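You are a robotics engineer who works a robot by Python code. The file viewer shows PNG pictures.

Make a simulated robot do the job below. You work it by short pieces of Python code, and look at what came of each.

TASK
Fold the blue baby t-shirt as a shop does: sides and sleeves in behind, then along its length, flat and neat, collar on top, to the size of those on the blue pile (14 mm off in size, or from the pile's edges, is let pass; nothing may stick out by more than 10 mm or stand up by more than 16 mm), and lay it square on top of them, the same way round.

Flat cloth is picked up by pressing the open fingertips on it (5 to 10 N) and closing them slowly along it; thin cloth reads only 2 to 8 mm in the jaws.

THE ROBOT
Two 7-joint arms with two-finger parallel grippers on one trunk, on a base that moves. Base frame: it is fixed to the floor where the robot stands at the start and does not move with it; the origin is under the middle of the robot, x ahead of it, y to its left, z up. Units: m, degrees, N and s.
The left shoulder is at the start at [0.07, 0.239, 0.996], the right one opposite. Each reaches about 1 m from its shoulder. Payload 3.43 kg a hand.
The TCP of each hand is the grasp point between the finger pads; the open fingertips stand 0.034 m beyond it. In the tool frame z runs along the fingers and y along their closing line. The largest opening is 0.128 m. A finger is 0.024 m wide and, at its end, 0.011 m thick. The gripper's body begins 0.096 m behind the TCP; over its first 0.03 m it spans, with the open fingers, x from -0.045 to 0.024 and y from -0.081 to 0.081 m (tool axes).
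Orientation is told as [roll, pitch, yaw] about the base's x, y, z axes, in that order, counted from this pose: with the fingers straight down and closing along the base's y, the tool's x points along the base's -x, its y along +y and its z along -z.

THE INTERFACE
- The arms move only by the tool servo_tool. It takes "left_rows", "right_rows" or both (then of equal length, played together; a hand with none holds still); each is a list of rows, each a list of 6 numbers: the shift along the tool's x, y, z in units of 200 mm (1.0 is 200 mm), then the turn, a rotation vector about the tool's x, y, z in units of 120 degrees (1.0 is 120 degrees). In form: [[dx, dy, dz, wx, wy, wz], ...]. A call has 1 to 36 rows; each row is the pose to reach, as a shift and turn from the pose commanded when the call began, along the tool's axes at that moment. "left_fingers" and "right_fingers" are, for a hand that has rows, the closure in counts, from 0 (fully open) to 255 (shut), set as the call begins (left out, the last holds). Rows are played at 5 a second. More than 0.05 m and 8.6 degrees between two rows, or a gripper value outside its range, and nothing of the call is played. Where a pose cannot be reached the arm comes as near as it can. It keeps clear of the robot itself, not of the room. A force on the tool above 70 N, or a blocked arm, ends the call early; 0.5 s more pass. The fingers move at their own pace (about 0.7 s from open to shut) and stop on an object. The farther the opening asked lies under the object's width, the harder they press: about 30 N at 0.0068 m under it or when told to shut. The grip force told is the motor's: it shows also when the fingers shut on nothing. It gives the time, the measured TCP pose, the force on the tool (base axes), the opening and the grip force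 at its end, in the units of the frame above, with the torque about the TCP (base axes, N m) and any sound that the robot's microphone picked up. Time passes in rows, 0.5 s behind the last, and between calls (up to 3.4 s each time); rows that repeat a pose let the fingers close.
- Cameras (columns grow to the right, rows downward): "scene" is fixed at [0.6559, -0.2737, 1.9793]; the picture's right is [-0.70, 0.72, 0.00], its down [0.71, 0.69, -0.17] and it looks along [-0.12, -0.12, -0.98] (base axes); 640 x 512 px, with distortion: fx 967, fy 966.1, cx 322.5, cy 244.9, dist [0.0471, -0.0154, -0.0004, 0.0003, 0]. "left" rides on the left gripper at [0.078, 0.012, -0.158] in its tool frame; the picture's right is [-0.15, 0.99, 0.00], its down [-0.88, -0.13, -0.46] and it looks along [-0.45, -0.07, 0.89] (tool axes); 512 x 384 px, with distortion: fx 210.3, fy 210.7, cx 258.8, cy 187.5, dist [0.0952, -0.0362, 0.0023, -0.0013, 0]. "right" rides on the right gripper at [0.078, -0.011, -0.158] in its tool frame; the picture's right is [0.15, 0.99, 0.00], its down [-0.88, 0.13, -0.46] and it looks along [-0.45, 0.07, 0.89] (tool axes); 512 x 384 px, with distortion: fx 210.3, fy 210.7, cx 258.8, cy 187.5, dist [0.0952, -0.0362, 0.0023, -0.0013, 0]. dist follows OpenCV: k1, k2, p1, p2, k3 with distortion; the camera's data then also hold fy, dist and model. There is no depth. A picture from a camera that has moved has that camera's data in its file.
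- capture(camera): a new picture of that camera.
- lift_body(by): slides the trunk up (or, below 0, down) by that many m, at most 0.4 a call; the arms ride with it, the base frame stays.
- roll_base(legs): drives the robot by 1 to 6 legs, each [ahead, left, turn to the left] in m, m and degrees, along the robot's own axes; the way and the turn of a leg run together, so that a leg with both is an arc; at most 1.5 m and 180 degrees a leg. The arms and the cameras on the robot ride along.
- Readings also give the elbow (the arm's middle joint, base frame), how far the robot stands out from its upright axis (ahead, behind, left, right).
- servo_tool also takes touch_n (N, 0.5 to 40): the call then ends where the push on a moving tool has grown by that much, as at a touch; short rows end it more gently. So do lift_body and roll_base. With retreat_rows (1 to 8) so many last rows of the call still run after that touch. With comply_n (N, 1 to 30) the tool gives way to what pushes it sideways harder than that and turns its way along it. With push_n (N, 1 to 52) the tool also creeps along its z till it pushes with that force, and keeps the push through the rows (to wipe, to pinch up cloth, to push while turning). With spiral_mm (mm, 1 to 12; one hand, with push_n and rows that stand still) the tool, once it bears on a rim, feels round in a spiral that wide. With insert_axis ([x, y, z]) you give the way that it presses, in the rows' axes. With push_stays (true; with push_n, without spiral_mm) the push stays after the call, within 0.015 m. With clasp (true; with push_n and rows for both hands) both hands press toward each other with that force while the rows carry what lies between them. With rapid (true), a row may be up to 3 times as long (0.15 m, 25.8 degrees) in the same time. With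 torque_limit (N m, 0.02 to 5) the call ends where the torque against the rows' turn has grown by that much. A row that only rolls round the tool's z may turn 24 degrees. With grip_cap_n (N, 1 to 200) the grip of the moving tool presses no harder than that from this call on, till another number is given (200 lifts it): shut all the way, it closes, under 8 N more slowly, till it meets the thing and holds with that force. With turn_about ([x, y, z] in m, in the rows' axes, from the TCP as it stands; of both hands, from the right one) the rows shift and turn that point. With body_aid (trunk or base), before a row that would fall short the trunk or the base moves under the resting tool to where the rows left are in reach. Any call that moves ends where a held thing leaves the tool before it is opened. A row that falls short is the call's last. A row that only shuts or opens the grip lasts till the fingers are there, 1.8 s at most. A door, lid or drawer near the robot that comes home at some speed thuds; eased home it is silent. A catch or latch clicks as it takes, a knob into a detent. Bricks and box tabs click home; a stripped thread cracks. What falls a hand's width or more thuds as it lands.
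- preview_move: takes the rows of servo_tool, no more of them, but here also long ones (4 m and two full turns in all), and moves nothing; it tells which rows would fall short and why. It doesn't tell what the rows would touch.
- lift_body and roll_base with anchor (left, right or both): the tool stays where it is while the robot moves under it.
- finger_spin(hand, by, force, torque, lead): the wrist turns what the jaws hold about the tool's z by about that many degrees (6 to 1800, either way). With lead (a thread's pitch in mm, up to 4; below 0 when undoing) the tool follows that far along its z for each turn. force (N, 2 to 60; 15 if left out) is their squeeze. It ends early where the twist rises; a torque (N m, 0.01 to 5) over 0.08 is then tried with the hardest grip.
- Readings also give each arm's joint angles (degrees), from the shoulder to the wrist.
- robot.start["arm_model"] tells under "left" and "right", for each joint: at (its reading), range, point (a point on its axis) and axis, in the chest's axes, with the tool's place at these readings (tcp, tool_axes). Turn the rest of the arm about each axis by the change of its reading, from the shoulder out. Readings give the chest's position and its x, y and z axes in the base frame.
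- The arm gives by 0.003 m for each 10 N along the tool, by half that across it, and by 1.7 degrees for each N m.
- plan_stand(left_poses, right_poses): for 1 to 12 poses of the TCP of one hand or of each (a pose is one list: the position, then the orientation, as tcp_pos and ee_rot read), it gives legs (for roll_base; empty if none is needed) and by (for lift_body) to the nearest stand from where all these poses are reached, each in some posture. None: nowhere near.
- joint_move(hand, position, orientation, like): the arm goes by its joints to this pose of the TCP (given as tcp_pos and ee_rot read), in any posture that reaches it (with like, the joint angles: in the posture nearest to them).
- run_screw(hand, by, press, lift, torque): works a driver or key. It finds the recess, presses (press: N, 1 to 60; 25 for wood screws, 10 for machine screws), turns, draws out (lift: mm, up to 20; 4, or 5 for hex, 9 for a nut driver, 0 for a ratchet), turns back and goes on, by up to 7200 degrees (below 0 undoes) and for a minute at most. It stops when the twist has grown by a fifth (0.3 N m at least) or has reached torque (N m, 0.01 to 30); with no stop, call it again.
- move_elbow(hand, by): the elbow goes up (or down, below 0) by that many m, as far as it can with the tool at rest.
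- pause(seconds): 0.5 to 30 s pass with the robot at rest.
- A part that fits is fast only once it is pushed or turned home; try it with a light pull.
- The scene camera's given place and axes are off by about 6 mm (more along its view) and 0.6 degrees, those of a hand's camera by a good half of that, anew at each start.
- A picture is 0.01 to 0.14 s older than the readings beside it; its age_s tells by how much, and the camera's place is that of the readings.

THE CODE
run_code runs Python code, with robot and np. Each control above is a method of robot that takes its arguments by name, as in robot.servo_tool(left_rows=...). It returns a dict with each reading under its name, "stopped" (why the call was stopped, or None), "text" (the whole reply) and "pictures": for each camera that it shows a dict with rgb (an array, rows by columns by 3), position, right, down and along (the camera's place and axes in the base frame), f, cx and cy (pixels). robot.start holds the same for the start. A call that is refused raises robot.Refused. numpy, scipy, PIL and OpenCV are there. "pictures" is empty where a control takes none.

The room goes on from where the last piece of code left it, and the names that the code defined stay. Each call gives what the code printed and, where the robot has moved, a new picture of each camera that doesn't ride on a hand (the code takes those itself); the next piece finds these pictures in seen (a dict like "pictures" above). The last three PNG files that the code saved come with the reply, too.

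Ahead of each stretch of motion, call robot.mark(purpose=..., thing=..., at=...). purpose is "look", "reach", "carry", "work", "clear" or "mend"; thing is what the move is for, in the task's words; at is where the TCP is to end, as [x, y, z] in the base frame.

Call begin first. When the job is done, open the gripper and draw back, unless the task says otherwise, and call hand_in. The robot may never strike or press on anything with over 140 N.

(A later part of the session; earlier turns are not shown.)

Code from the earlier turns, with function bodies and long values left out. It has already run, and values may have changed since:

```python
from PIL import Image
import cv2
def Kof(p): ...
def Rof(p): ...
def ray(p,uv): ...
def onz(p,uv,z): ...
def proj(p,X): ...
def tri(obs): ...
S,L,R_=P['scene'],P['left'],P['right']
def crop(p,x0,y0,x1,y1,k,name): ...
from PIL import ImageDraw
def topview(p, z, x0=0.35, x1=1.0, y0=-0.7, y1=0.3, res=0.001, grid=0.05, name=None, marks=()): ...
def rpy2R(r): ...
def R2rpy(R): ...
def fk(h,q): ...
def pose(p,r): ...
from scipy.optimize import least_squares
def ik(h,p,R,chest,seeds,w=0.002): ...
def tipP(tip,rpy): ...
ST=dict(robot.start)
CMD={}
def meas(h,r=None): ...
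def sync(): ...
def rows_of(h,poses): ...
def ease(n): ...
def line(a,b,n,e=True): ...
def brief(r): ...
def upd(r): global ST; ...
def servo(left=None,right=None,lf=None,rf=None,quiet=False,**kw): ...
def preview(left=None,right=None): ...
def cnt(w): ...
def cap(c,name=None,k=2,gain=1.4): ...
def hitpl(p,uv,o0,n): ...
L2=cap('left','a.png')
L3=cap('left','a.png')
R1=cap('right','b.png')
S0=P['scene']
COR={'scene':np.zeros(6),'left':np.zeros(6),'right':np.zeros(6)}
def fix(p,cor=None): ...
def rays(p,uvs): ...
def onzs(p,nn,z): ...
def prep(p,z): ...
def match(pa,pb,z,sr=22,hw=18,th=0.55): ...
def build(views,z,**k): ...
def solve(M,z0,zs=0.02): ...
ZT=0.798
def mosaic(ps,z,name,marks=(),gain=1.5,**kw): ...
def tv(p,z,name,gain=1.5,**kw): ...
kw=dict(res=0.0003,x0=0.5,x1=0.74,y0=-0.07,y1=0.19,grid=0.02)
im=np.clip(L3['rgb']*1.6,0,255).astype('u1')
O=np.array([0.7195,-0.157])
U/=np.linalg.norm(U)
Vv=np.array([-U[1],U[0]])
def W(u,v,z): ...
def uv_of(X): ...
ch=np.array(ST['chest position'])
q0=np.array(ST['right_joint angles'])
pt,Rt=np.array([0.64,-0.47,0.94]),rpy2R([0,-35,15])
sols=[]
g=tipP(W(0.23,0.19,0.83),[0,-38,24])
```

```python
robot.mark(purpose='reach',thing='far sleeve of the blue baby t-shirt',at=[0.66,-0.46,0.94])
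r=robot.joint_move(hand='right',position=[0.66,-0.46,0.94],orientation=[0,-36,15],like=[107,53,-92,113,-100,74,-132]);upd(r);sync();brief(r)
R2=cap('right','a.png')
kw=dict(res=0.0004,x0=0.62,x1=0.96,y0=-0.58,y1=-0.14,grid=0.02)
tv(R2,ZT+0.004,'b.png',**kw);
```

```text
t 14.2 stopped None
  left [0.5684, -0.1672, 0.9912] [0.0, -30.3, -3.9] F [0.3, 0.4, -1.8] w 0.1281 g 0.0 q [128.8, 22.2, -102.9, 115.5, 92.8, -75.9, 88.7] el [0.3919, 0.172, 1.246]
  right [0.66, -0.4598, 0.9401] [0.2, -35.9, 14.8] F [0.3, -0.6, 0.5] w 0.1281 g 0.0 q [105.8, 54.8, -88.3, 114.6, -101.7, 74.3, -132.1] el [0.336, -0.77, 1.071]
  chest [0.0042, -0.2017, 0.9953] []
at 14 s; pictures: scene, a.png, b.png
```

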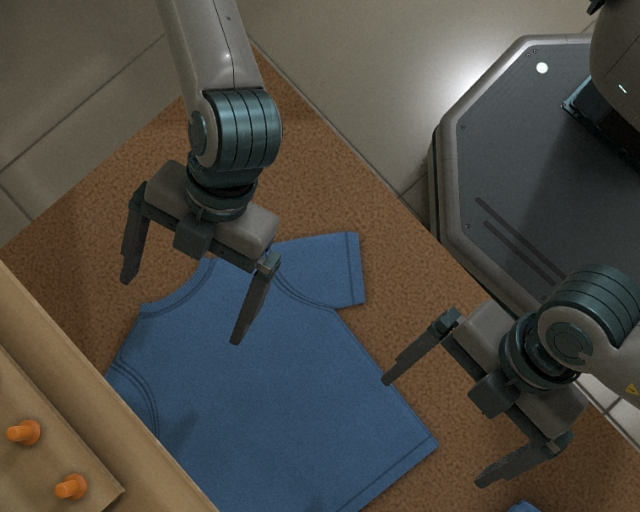

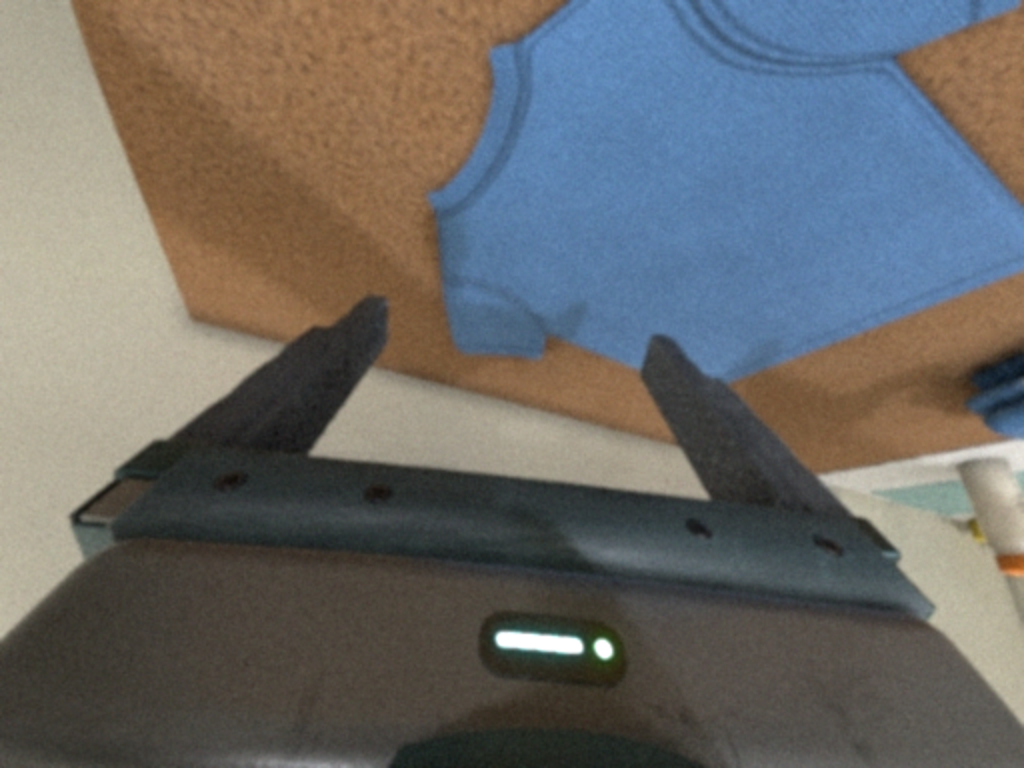

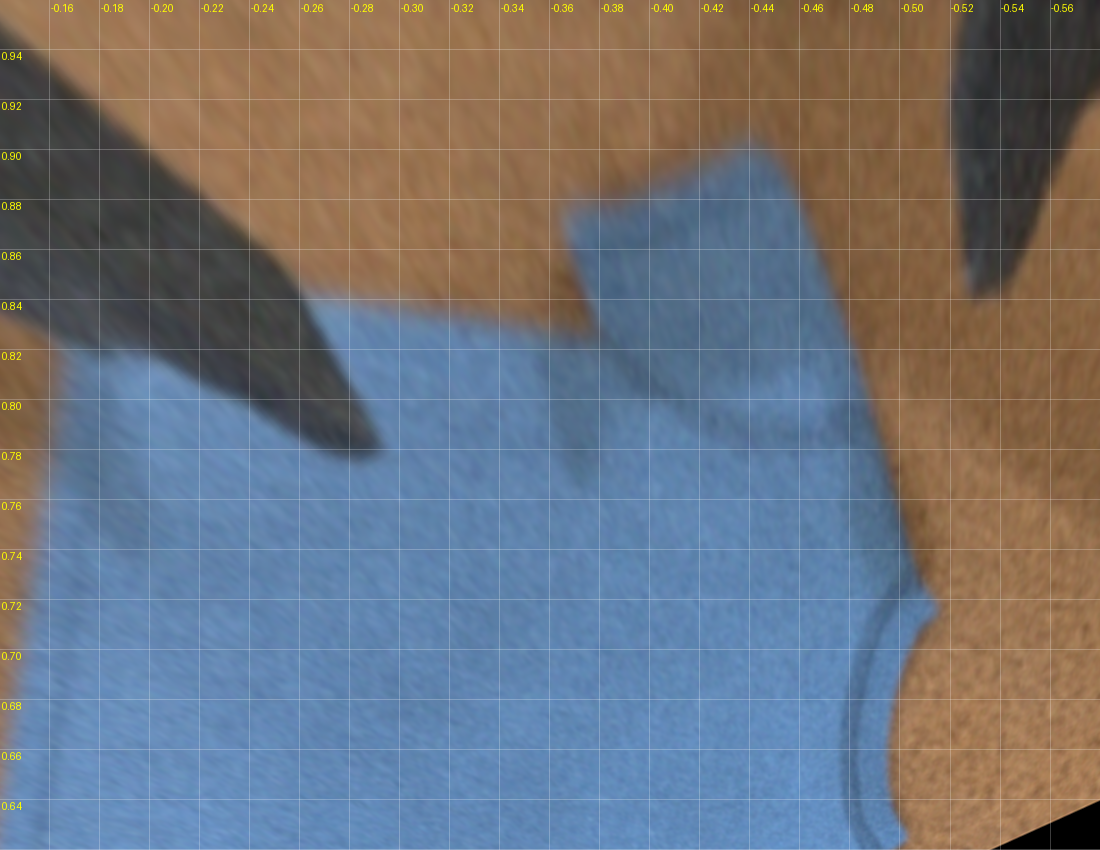

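```python
def intool(p,uv,y):
    q=fix(p);o,d=ray(q,uv);t,R=p['tool'];o=R.T@(o-t);d=R.T@d;return o+d*(y-o[1])/d[1]
for uv,y in [((189.5,166),-0.064),((196,184),-0.064),((322.5,148.5),0.064),((322.5,168.5),0.064)]:print(intool(L3,uv,y).round(4))
def cornerP(c,rpy,xc=0.011):
    # TCP pose whose lowest fingertip edge (midway between the fingers) lies at c
    R=rpy2R(rpy) if np.ndim(rpy)==1 else rpy
    s=-np.sign(R[2,0]) if abs(R[2,0])>0.03 else 0
    return np.array(c)-R[:,2]*0.034-R[:,0]*xc*s,R
tipS=np.array([0.2614,0.2166]);eS=np.array([-0.843,-0.537]);nS=np.array([0.537,-0.843])
gS=tipS+eS*0.029+nS*0.013;gH=np.array([0.031,0.121]);print(gS,W(*gS,0),W(*gH,0))
hl=cornerP(W(*gH,0.826),[0,-35,-8.2]);hr=cornerP(W(*gS,0.826),[0,-36,24.3])
tl=line(CMD['left'],hl,11);trr=line(CMD['right'],hr,11)
r=preview(left=tl,right=trr)
if 'every row' in r['text']:
    robot.mark(purpose='reach',thing='far hem corner and far sleeve of the blue baby t-shirt',at=list(map(float,hl[0])))
    servo(left=tl,right=trr,lf=cnt(0.034),rf=cnt(0.034))
    L4=cap('left','a.png');R3=cap('right','b.png')
```

```text
[ 0.0133 -0.064   0.0257]
[-0.0068 -0.064   0.0275]
[0.0083 0.064  0.0385]
[-0.0127  0.064   0.0384]
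[0.243934 0.190068] [ 0.87300843 -0.42544888  0.        ] [ 0.83487277 -0.20486568  0.        ]
every row is in reach
t 16.9 stopped None
  left [0.8243, -0.2029, 0.8604] [-0.2, -35.0, -8.0] F [0.0, 0.8, -1.3] w 0.0343 g 0.2 q [106.1, 10.0, -108.9, 72.7, 79.5, -59.4, 61.0] el [0.483, 0.085, 1.104]
  right [0.8628, -0.4304, 0.8604] [-0.4, -36.1, 24.6] F [0.0, -0.2, 0.9] w 0.0343 g 0.1 q [94.0, 35.0, -87.7, 70.8, -96.8, 60.0, -166.5] el [0.441, -0.657, 1.023]
  chest [0.0054, -0.2017, 0.9957] ["left joints allow a turn about the tool's z of: [230.0, -110.0]", "right joints allow a turn about the tool's z of: [340.0, 0.0]"]
at 17 s; pictures: scene, a.png, b.png
```

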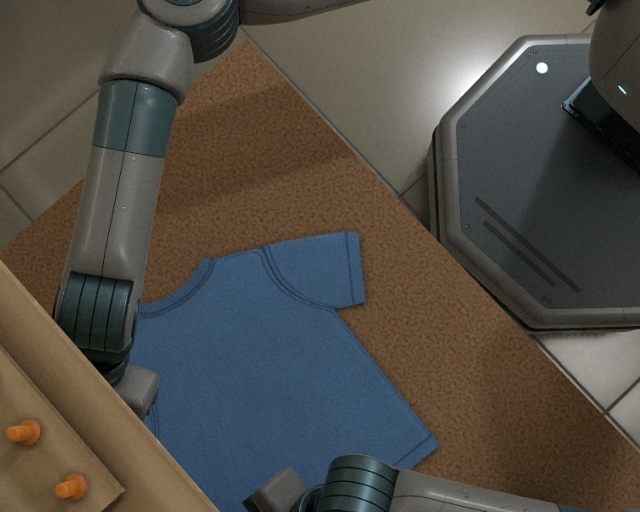

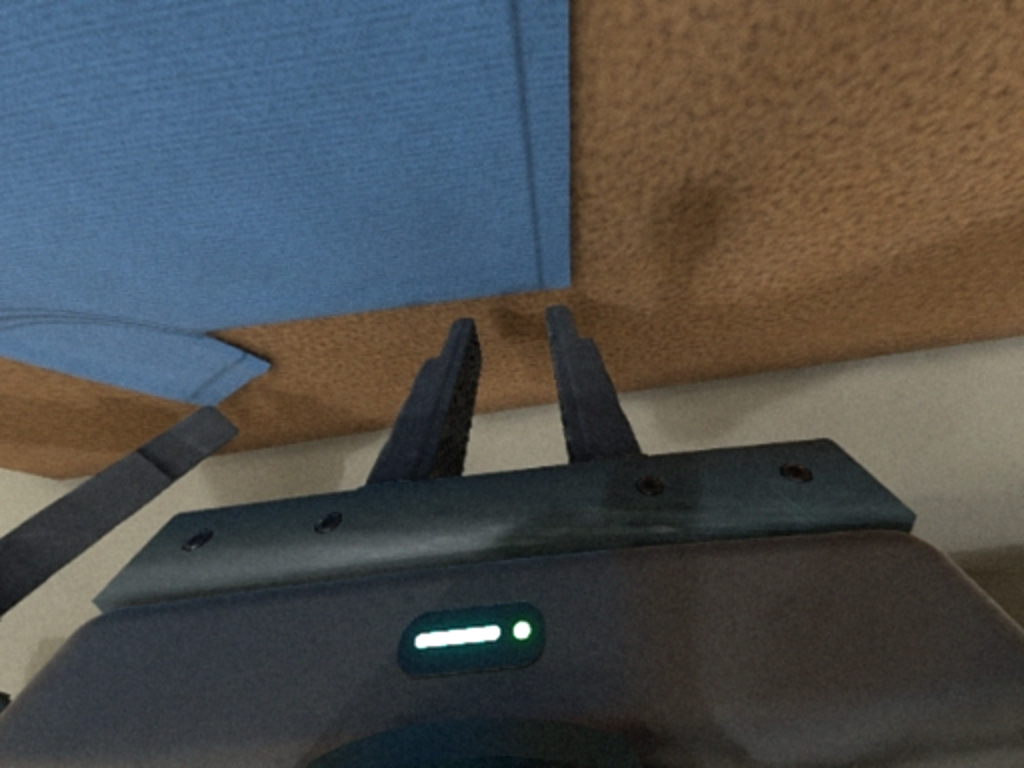

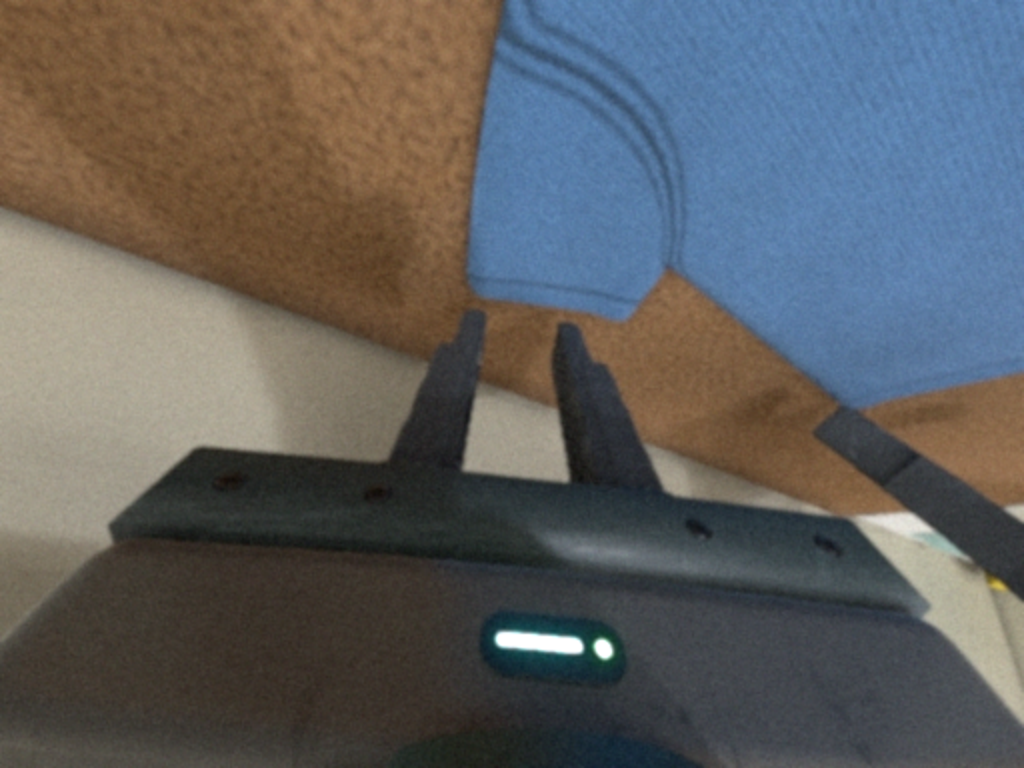

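```python
V=[S0,L,L2,L3,R_,R1,R2,L4,R3]
M=build(V,ZT,sr=10);ZT=solve(M,ZT)
def fmarks(c,R,w):
    y=R[:,1];return [[c+y*s*w/2,c+y*s*(w/2+0.011)] for s in(-1,1)]
tv(L4,ZT+0.004,'a.png',res=0.00025,x0=0.76,x1=0.92,y0=-0.32,y1=-0.12,grid=0.02,marks=fmarks(W(*gH,0),hl[1],0.034))
tv(R3,ZT+0.004,'b.png',res=0.00025,x0=0.76,x1=0.94,y0=-0.52,y1=-0.32,grid=0.02,marks=fmarks(W(*gS,0),hr[1],0.034));
```

```text
(0, 1, 29) (0, 2, 29) (0, 3, 49) (0, 4, 51) (0, 5, 38) (0, 6, 28) (0, 7, 0) (0, 8, 0) (1, 2, 62) (1, 3, 48) (1, 4, 0) (1, 5, 1) (1, 6, 2) (1, 7, 21) (1, 8, 9) (2, 3, 41) (2, 4, 1) (2, 5, 0) (2, 6, 1) (2, 7, 10) (2, 8, 0) (3, 4, 0) (3, 5, 1) (3, 6, 30) (3, 7, 3) (3, 8, 0) (4, 5, 11) (4, 6, 0) (4, 7, 0) (4, 8, 0) (5, 6, 0) (5, 7, 0) (5, 8, 0) (6, 7, 0) (6, 8, 0) (7, 8, 7) 
sl 29 [0. 0.] 0.2 | sl 29 [ 0.  -0.1] 0.2 | sl 49 [-0.2 -0.2] 0.4 | sr 51 [0.1 0.2] 0.4 | sr 38 [ 0.1 -0. ] 0.4 | sr 28 [-0.  -0.1] 0.2 | ll 62 [ 0.1 -0. ] 0.3 | ll 48 [-0.1 -0. ] 0.2 | ll 21 [0.3 0.1] 0.4 | lr 9 [-0.2 -0. ] 0.2 | ll 41 [-0.2  0.1] 0.3 | ll 10 [-0.4 -0. ] 0.5 | lr 30 [ 0.2 -0. ] 0.4 | rr 11 [ 0.4 -0.3] 0.5 | lr 7 [-0.2 -0.3] 0.4 | 
z 0.7986104513221183 {'scene': (array([ 0.31, -0.37, -0.33]), array([ 3.7,  5.2, -4.7])), 'left': (array([ 0.57, -0.16,  0.26]), array([ 4.2, -0. , -5.6])), 'right': (array([ 0.28, -0.01, -0.29]), array([ 2.1, -1.2, -3.6]))}
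at 17 s; pictures: a.png, b.png
```

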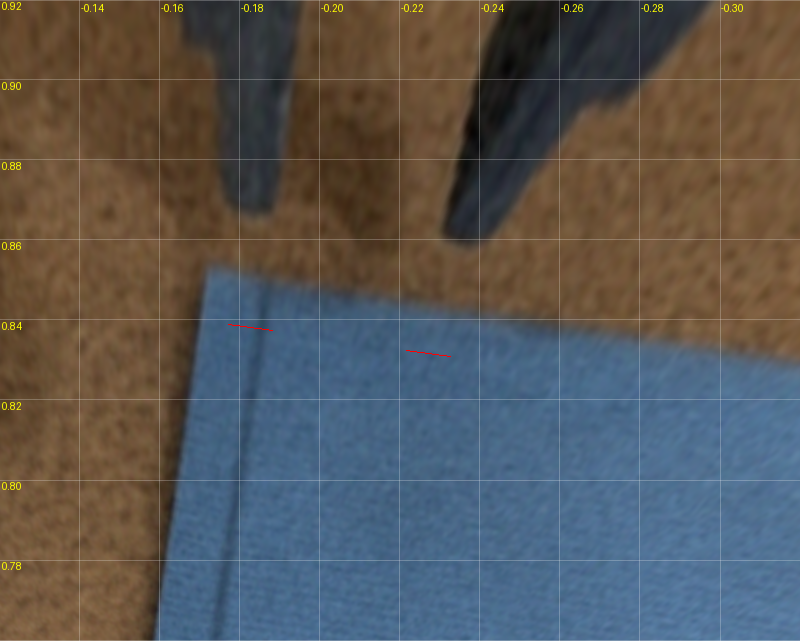

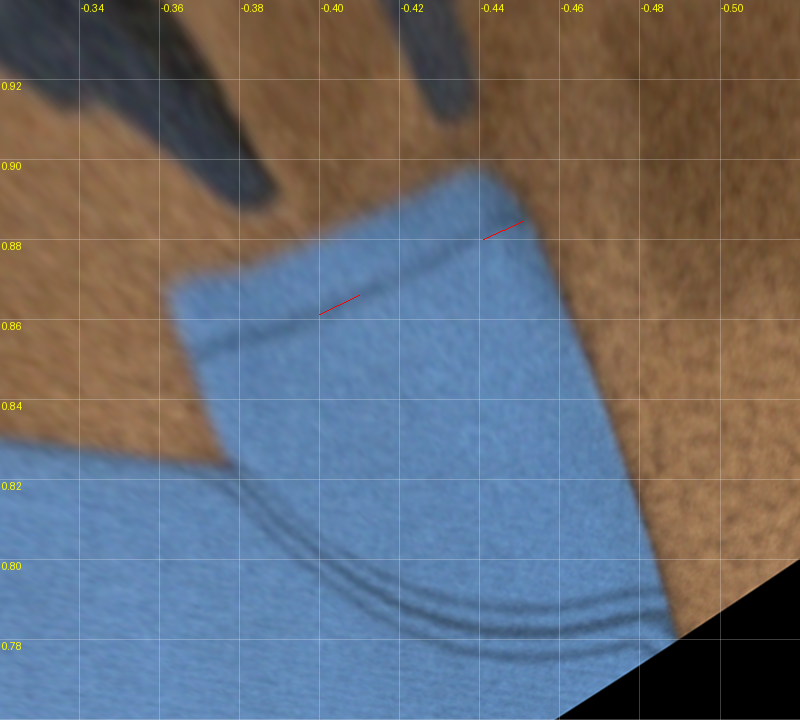

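```python
def show_f(p,name,box=(170,130,350,200),k=7):
    q=fix(p);t,R=p['tool'];w=p['w']
    I=Image.fromarray(np.clip(p['rgb']*1.8,0,255).astype('u1')).crop(box).resize(((box[2]-box[0])*k,(box[3]-box[1])*k),Image.BICUBIC);d=ImageDraw.Draw(I)
    for s in(-1,1):
        c=[(0.012,s*w/2,0.034),(0.012,s*(w/2+0.011),0.034),(-0.012,s*(w/2+0.011),0.034),(-0.012,s*w/2,0.034),(0.012,s*w/2,0.034),(0.012,s*w/2,0.0)]
        uv=proj(q,[t+R@np.array(x) for x in c]);d.line([((a-box[0]+.5)*k,(b-box[1]+.5)*k) for a,b in uv],fill=(255,0,0))
    return I
ims=[show_f(p,'') for p in (L3,L4)];I=Image.new('RGB',(1260,980));[I.paste(m,(0,490*i)) for i,m in enumerate(ims)];I.save('a.png')
ims=[show_f(p,'') for p in (R2,R3)];I=Image.new('RGB',(1260,980));[I.paste(m,(0,490*i)) for i,m in enumerate(ims)];I.save('b.png')
```

```text
at 17 s; pictures: a.png, b.png
```

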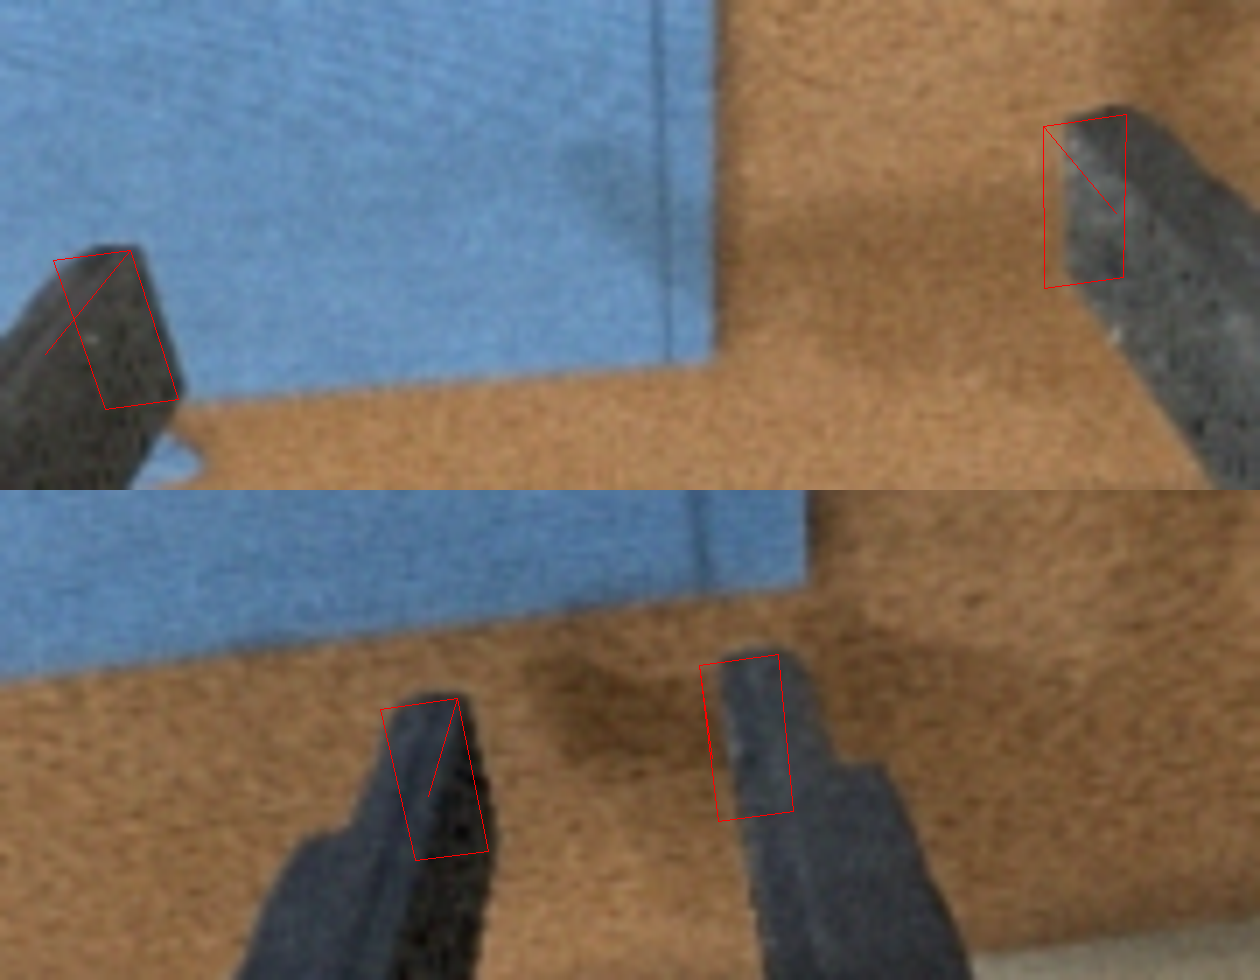

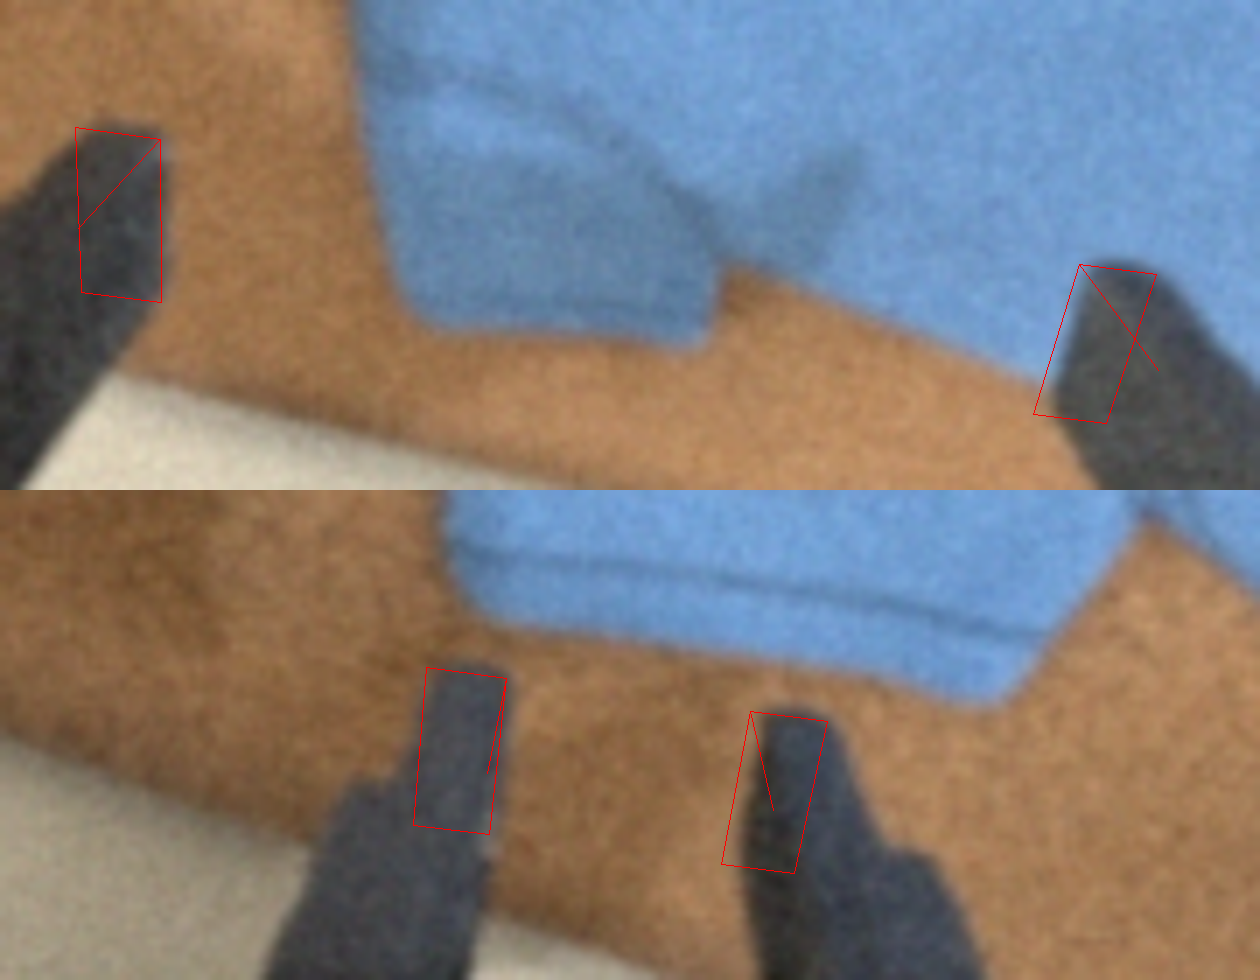

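```python
FING=[]
for p,dv in((L4,(2.0,-0.8)),(R3,(1.8,-0.8))):
    t,R=p['tool'];X=t+R@np.array([0.012,0,0.034]);FING.append((p,X,proj(fix(p),X)[0]+dv))
ZK=[]
def solve(M,z0,zs=0.02):
    def un(x):return {'scene':x[:6],'left':x[6:12],'right':x[12:18]},x[18]
    sg=np.r_[[0.008]*3,[0.005]*3,[0.005]*3,[0.003]*3,[0.005]*3,[0.003]*3]
    def f(x):
        cor,z=un(x);r=[x[:18]/sg,[(z-z0)/zs]]
        for p,X,uv in FING:r.append((proj(fix(p,cor),X)[0]-uv)/0.25)
        for a,b,na,nb in M:
            e=(onzs(fix(a,cor),na,z)-onzs(fix(b,cor),nb,z))[:,:2].ravel()/0.001
            e=np.sign(e)*np.sqrt(2*np.log1p(e*e/2)*1.0)
            r.append(e*np.sqrt(min(1,8/len(na))))
        return np.concatenate(r)
    s=least_squares(f,np.r_[COR['scene'],COR['left'],COR['right'],z0],x_scale=0.003)
    cor,z=un(s.x);COR.update(cor)
    print([round(np.median(np.linalg.norm((onzs(fix(a),na,z)-onzs(fix(b),nb,z))[:,:2],axis=1))*1000,1) for a,b,na,nb in M])
    print('z',z,{k:(np.degrees(v[:3]).round(2),(v[3:]*1000).round(1)) for k,v in COR.items()});return z
ZT=solve(M,ZT)
for nm,p,uv in [('hem far',L4,(285,143.5)),('hem near',L3,(272.3,70.5)),('collar n',S0,(202.5,258.5)),('collar f',S0,(141,304)),('tip near',S0,(358,232.5))]:
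    X=onz(fix(p),uv,ZT+0.003);print(nm,X.round(4),uv_of(X).round(4))
def shift(ps,d): return (ps[0]+np.array(d,float),ps[1])
gl=cornerP(W(*gH,ZT+0.008)+[0.001,0.002,0],[0,-35,-8.2]);gr=cornerP(W(*gS,ZT+0.008)+[0,0.001,0],[0,-36,24.3])
robot.mark(purpose='reach',thing='far hem corner and far sleeve of the blue baby t-shirt',at=list(map(float,gl[0]-[0,0,0.007])))
F0={h:np.array(ST[h+'_ft_force']) for h in('left','right')}
tl=line(CMD['left'],gl,3,e=False)+[shift(gl,[0,0,-0.002*i]) for i in range(1,6)]
trr=line(CMD['right'],gr,3,e=False)+[shift(gr,[0,0,-0.002*i]) for i in range(1,6)]
servo(left=tl,right=trr,touch_n=4)
def corner_of(h,xc=0.011):
    p,R=meas(h);s=-np.sign(R[2,0]) if abs(R[2,0])>0.03 else 0;return p+R[:,2]*0.034+R[:,0]*xc*s
print(corner_of('left'),corner_of('right'))
cap('left','a.png');cap('right','b.png');
```

```text
[np.float64(0.3), np.float64(0.3), np.float64(0.3), np.float64(0.4), np.float64(0.3), np.float64(0.2), np.float64(0.5), np.float64(0.3), np.float64(0.6), np.float64(0.4), np.float64(0.4), np.float64(0.5), np.float64(0.5), np.float64(0.5), np.float64(1.1)]
z 0.7991506596174841 {'scene': (array([ 0.31, -0.33, -0.37]), array([ 2.9,  4.1, -5.1])), 'left': (array([ 0.58, -0.13,  0.27]), array([ 2.5,  0.8, -5.1])), 'right': (array([ 0.22,  0.06, -0.31]), array([ 0.6, -0.5, -4.5]))}
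hem far [ 0.8556 -0.1736  0.8022] [-0.0029  0.1371]
hem near [ 0.5867 -0.1347  0.8022] [-0.0032 -0.1346]
collar n [ 0.6231 -0.4985  0.8022] [ 0.3518 -0.0469]
collar f [ 0.715  -0.5129  0.8022] [0.353 0.046]
tip near [ 0.4665 -0.3822  0.8022] [ 0.2589 -0.2185]
t 19.3 stopped stopped in row 8 (right hand): the force on the tool changed by as much as was asked; the commanded pose now lies on the row's line, as far along as the tool got
  left [0.8257, -0.2013, 0.8366] [-0.2, -35.0, -8.0] F [-0.4, 1.3, 0.0] w 0.0343 g 0.0 q [104.8, 9.9, -110.5, 72.9, 78.1, -57.5, 62.4] el [0.485, 0.084, 1.094]
  right [0.8632, -0.4289, 0.8375] [-0.3, -36.2, 24.6] F [0.1, -0.1, 3.0] w 0.0343 g 0.0 q [92.2, 35.1, -88.1, 71.2, -98.1, 58.1, -165.8] el [0.441, -0.658, 1.011]
  chest [0.0051, -0.2016, 0.9954] ["left joints allow a turn about the tool's z of: [230.0, -110.0]", "right joints allow a turn about the tool's z of: [340.0, 0.0]", "stopped in row 8 (right hand): the force on the tool changed by as much as was asked; the commanded pose now lies on the row's line, as far along as the tool got"]
[ 0.83607219 -0.20287757  0.80243966] [ 0.87346097 -0.42439796  0.80356706]
at 19 s; pictures: scene, a.png, b.png
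```

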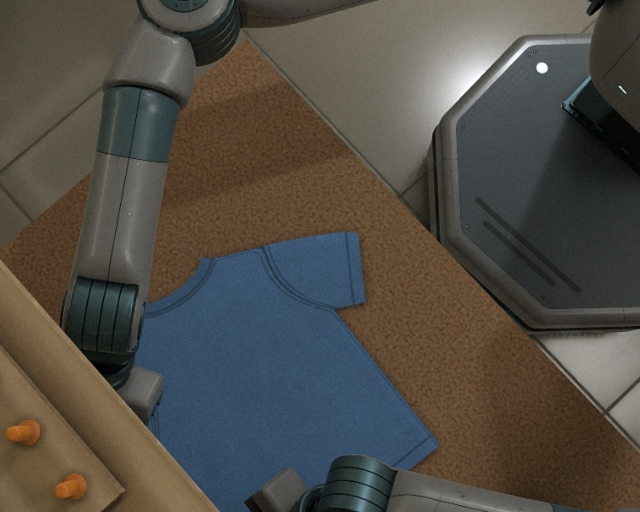

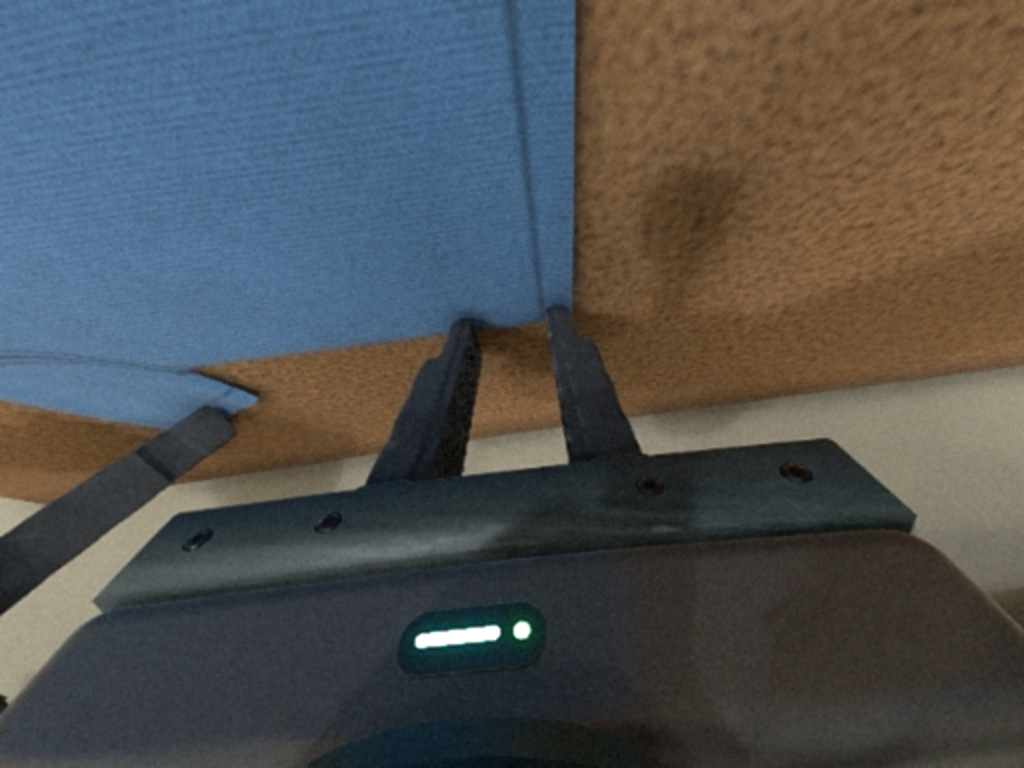

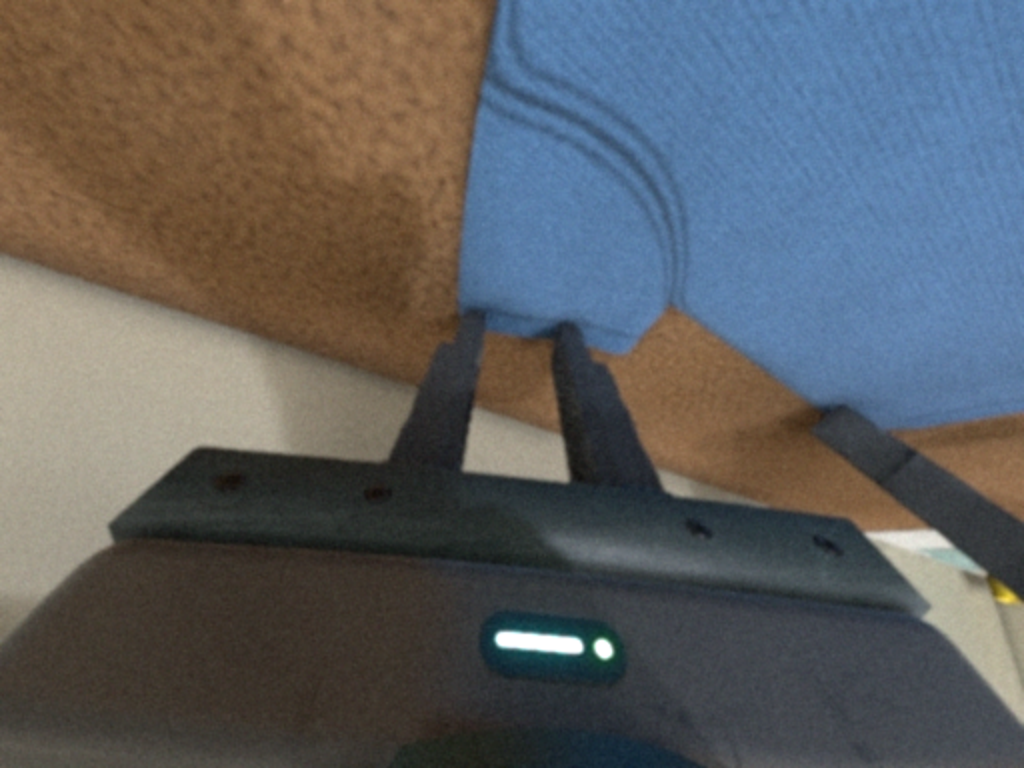

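```python
robot.mark(purpose='work',thing='pinch up the far side of the blue baby t-shirt',at=list(map(float,CMD['left'][0]+np.r_[U*0.015,-0.002])))
def F(h): return np.array(ST[h+'_ft_force'])-F0[h]
def st(): print({h:(F(h).round(1).tolist(),ST[h+'_width'],ST[h+'_gripper_force'],corner_of(h).round(4).tolist()) for h in('left','right')},ST['stopped'])
servo(left=[shift(CMD['left'],[0,0,-0.002])],right=[shift(CMD['right'],[0,0,-0.0018])],quiet=True);st()
def dz(h,tgt=7.5): return -np.clip((tgt-F(h)[2])*0.00025,-0.001,0.0012)
for w in (0.027,0.020):
    servo(left=[shift(CMD['left'],np.r_[U*0.0035,dz('left')])],right=[shift(CMD['right'],[0,0,dz('right')])],lf=cnt(w),rf=cnt(w),quiet=True);st()
def zoom(cams=('left','right'),box=(156,90,356,230),k=5,name='a.png',gain=1.6):
    I=Image.new('RGB',((box[2]-box[0])*k,(box[3]-box[1])*k*len(cams)))
    for i,c in enumerate(cams):
        p=cap(c);I.paste(Image.fromarray(np.clip(p['rgb']*gain,0,255).astype('u1')).crop(box).resize(((box[2]-box[0])*k,(box[3]-box[1])*k),Image.BICUBIC),(0,i*(box[3]-box[1])*k))
    I.save(name)
zoom()
```

```text
{'left': ([-1.0, 0.9, 1.9], 0.0343, 0.1, [0.8361, -0.2029, 0.8023]), 'right': ([0.1, -0.2, 3.3], 0.0343, 0.1, [0.8735, -0.4243, 0.8035])} None
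{'left': ([0.7, 2.5, 4.9], 0.0276, 0.0, [0.8358, -0.205, 0.802]), 'right': ([0.4, -0.5, 5.5], 0.0273, 0.0, [0.8731, -0.4243, 0.8033])} None
{'left': ([0.7, 1.3, 6.5], 0.0182, 1.6, [0.8353, -0.2085, 0.802]), 'right': ([0.4, -0.1, 5.6], 0.0203, 0.1, [0.8731, -0.4242, 0.8033])} None
at 22 s; pictures: scene, a.png
```

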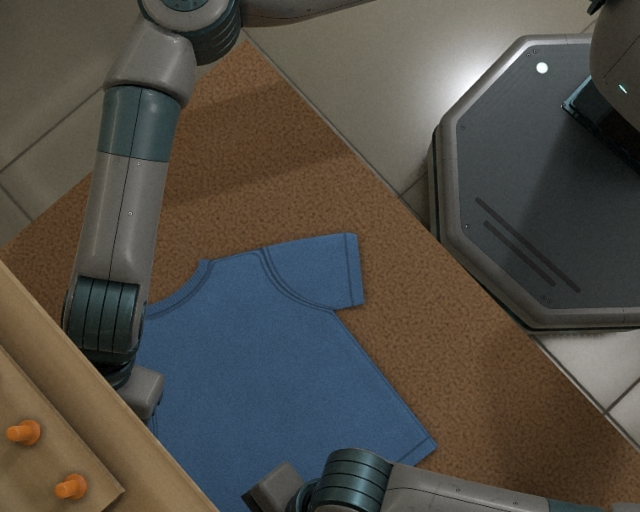

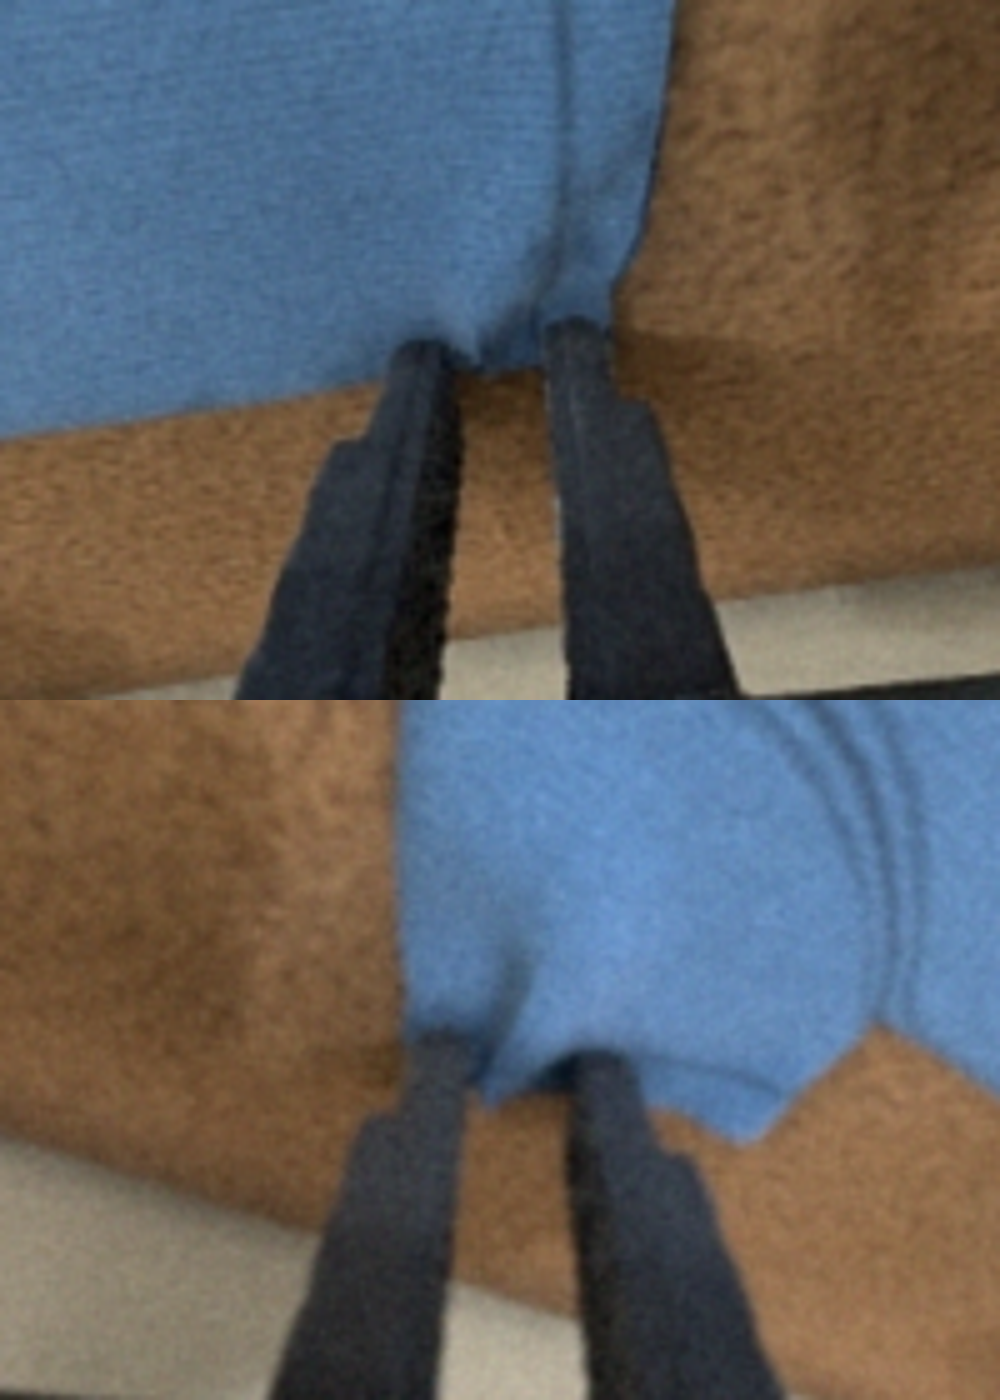

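```python
servo(left=[shift(CMD['left'],np.r_[U*0.003,dz('left')])],right=[shift(CMD['right'],[0,0,dz('right')])],lf=cnt(0.0125),rf=cnt(0.013),quiet=True);st()
a=shift(CMD['left'],np.r_[U*0.004,0]);b=CMD['right']
servo(left=[a,a],right=[b,b],lf=255,rf=255,quiet=True);st()
zoom()
```

```text
{'left': ([-0.5, 1.9, 6.8], 0.0112, 1.8, [0.8349, -0.2115, 0.802]), 'right': ([0.5, 0.1, 6.9], 0.0115, 1.8, [0.8732, -0.4244, 0.8032])} None
{'left': ([1.7, 3.4, 6.6], 0.0028, 8.0, [0.8347, -0.2142, 0.8021]), 'right': ([1.0, -0.1, 7.2], 0.0035, 8.4, [0.8731, -0.4241, 0.8033])} None
at 24 s; pictures: scene, a.png
```

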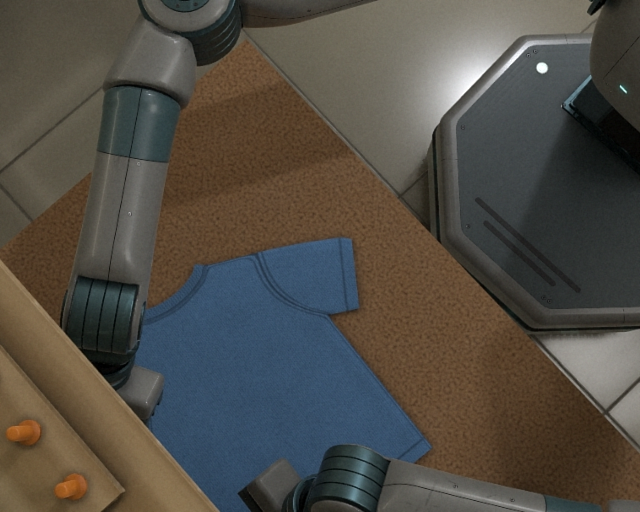

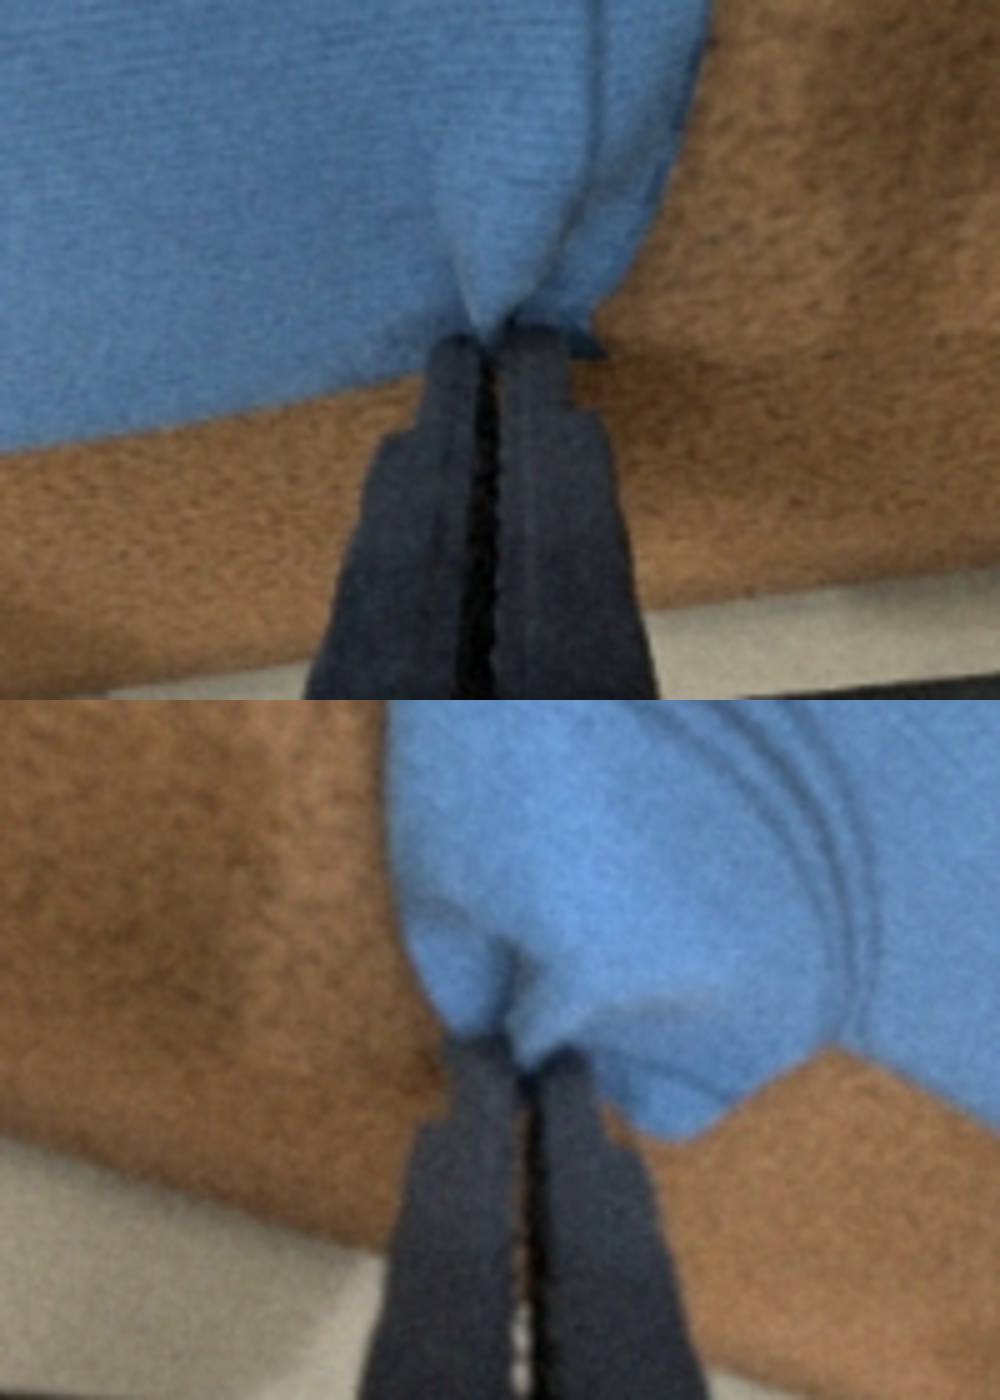

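```python
def bluemask(im):
    im=cv2.GaussianBlur(im.astype('f4'),(0,0),0.7);return (im[...,2]-im[...,0])>12
def Sc():
    return cap('scene')
def corner_pts(p,z):
    pass
S1=Sc()
def tvs(p,z,name,u0=-0.04,u1=0.40,v0=-0.25,v1=0.25,res=0.0005,grid=0.02,gain=1.5,vl=(),ul=()):
    # top view in the shirt's frame: right = +u, up = +v
    q=fix(p);us=np.arange(u0,u1,res);vs=np.arange(v1,v0,-res);Ug,Vg=np.meshgrid(us,vs)
    Wd=np.stack([O[0]+Ug*U[0]+Vg*Vv[0],O[1]+Ug*U[1]+Vg*Vv[1],np.full_like(Ug,z)],-1).reshape(-1,3)
    Xc=(Wd-q['position'])@Rof(q).T;a=Xc[:,0]/Xc[:,2];b=Xc[:,1]/Xc[:,2];r2=a*a+b*b
    k1,k2,p1,p2,k3=q['dist'];f=1+k1*r2+k2*r2*r2
    x=(a*f+2*p1*a*b+p2*(r2+2*a*a))*q['f']+q['cx'];y=(b*f+p1*(r2+2*b*b)+2*p2*a*b)*q['fy']+q['cy']
    bad=(Xc[:,2]<=0)|(r2>2.6);x[bad]=-10;y[bad]=-10
    im=cv2.remap(np.clip(q['rgb']*gain,0,255).astype('u1'),x.reshape(Ug.shape).astype('f4'),y.reshape(Ug.shape).astype('f4'),cv2.INTER_CUBIC)
    I=Image.fromarray(im).copy();d=ImageDraw.Draw(I,'RGBA')
    if grid:
        for u in np.arange(np.ceil(u0/grid)*grid,u1,grid):d.line([((u-u0)/res,0),((u-u0)/res,I.height)],fill=(255,255,255,45));d.text(((u-u0)/res+1,2),f'{u:.2f}',fill=(255,255,0))
        for v in np.arange(np.ceil(v0/grid)*grid,v1,grid):d.line([(0,(v1-v)/res),(I.width,(v1-v)/res)],fill=(255,255,255,45));d.text((2,(v1-v)/res),f'{v:.2f}',fill=(255,255,0))
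    for v in vl:d.line([(0,(v1-v)/res),(I.width,(v1-v)/res)],fill=(255,0,0,160))
    for u in ul:d.line([((u-u0)/res,0),((u-u0)/res,I.height)],fill=(255,0,0,160))
    if name:I.save(name)
    return I
def refit(p,pts,z=None):
    # shirt frame from material points: list of ((u,v),pixel)
    global O,U,Vv
    A=np.array([m for m,_ in pts]);B=np.array([onz(fix(p),x,z or ZT+0.003)[:2] for _,x in pts])
    a=A-A.mean(0);b=B-B.mean(0);th=np.arctan2((a[:,0]*b[:,1]-a[:,1]*b[:,0]).sum(),(a*b).sum())
    U=np.array([np.cos(th),np.sin(th)]);Vv=np.array([-U[1],U[0]]);O=B.mean(0)-A.mean(0)[0]*U-A.mean(0)[1]*Vv
    print('O',O.round(4),'yaw',np.degrees(th)+90,'res',(B-(O+A[:,:1]*U+A[:,1:]*Vv)).round(4).tolist())
mHN,mCN,mCF,mTN=(0,-0.1355),(0.355,-0.0468),(0.356,0.0458),(0.262,-0.219)
refit(S1,[(mHN,(431.3,450.3)),(mCN,(194.5,265)),(mTN,(351.5,238.3))])
tvs(S1,ZT+0.003,'a.png',vl=(-0.1355,0))
print(uv_of(corner_of('left')),uv_of(corner_of('right')))
```

```text
O [ 0.7324 -0.1558] yaw -8.268973094335976 res [[0.0001, -0.0011], [0.0006, 0.0005], [-0.0007, 0.0006]]
[0.04302434 0.10954408] [0.24523401 0.17773324]
at 24 s; pictures: a.png
```

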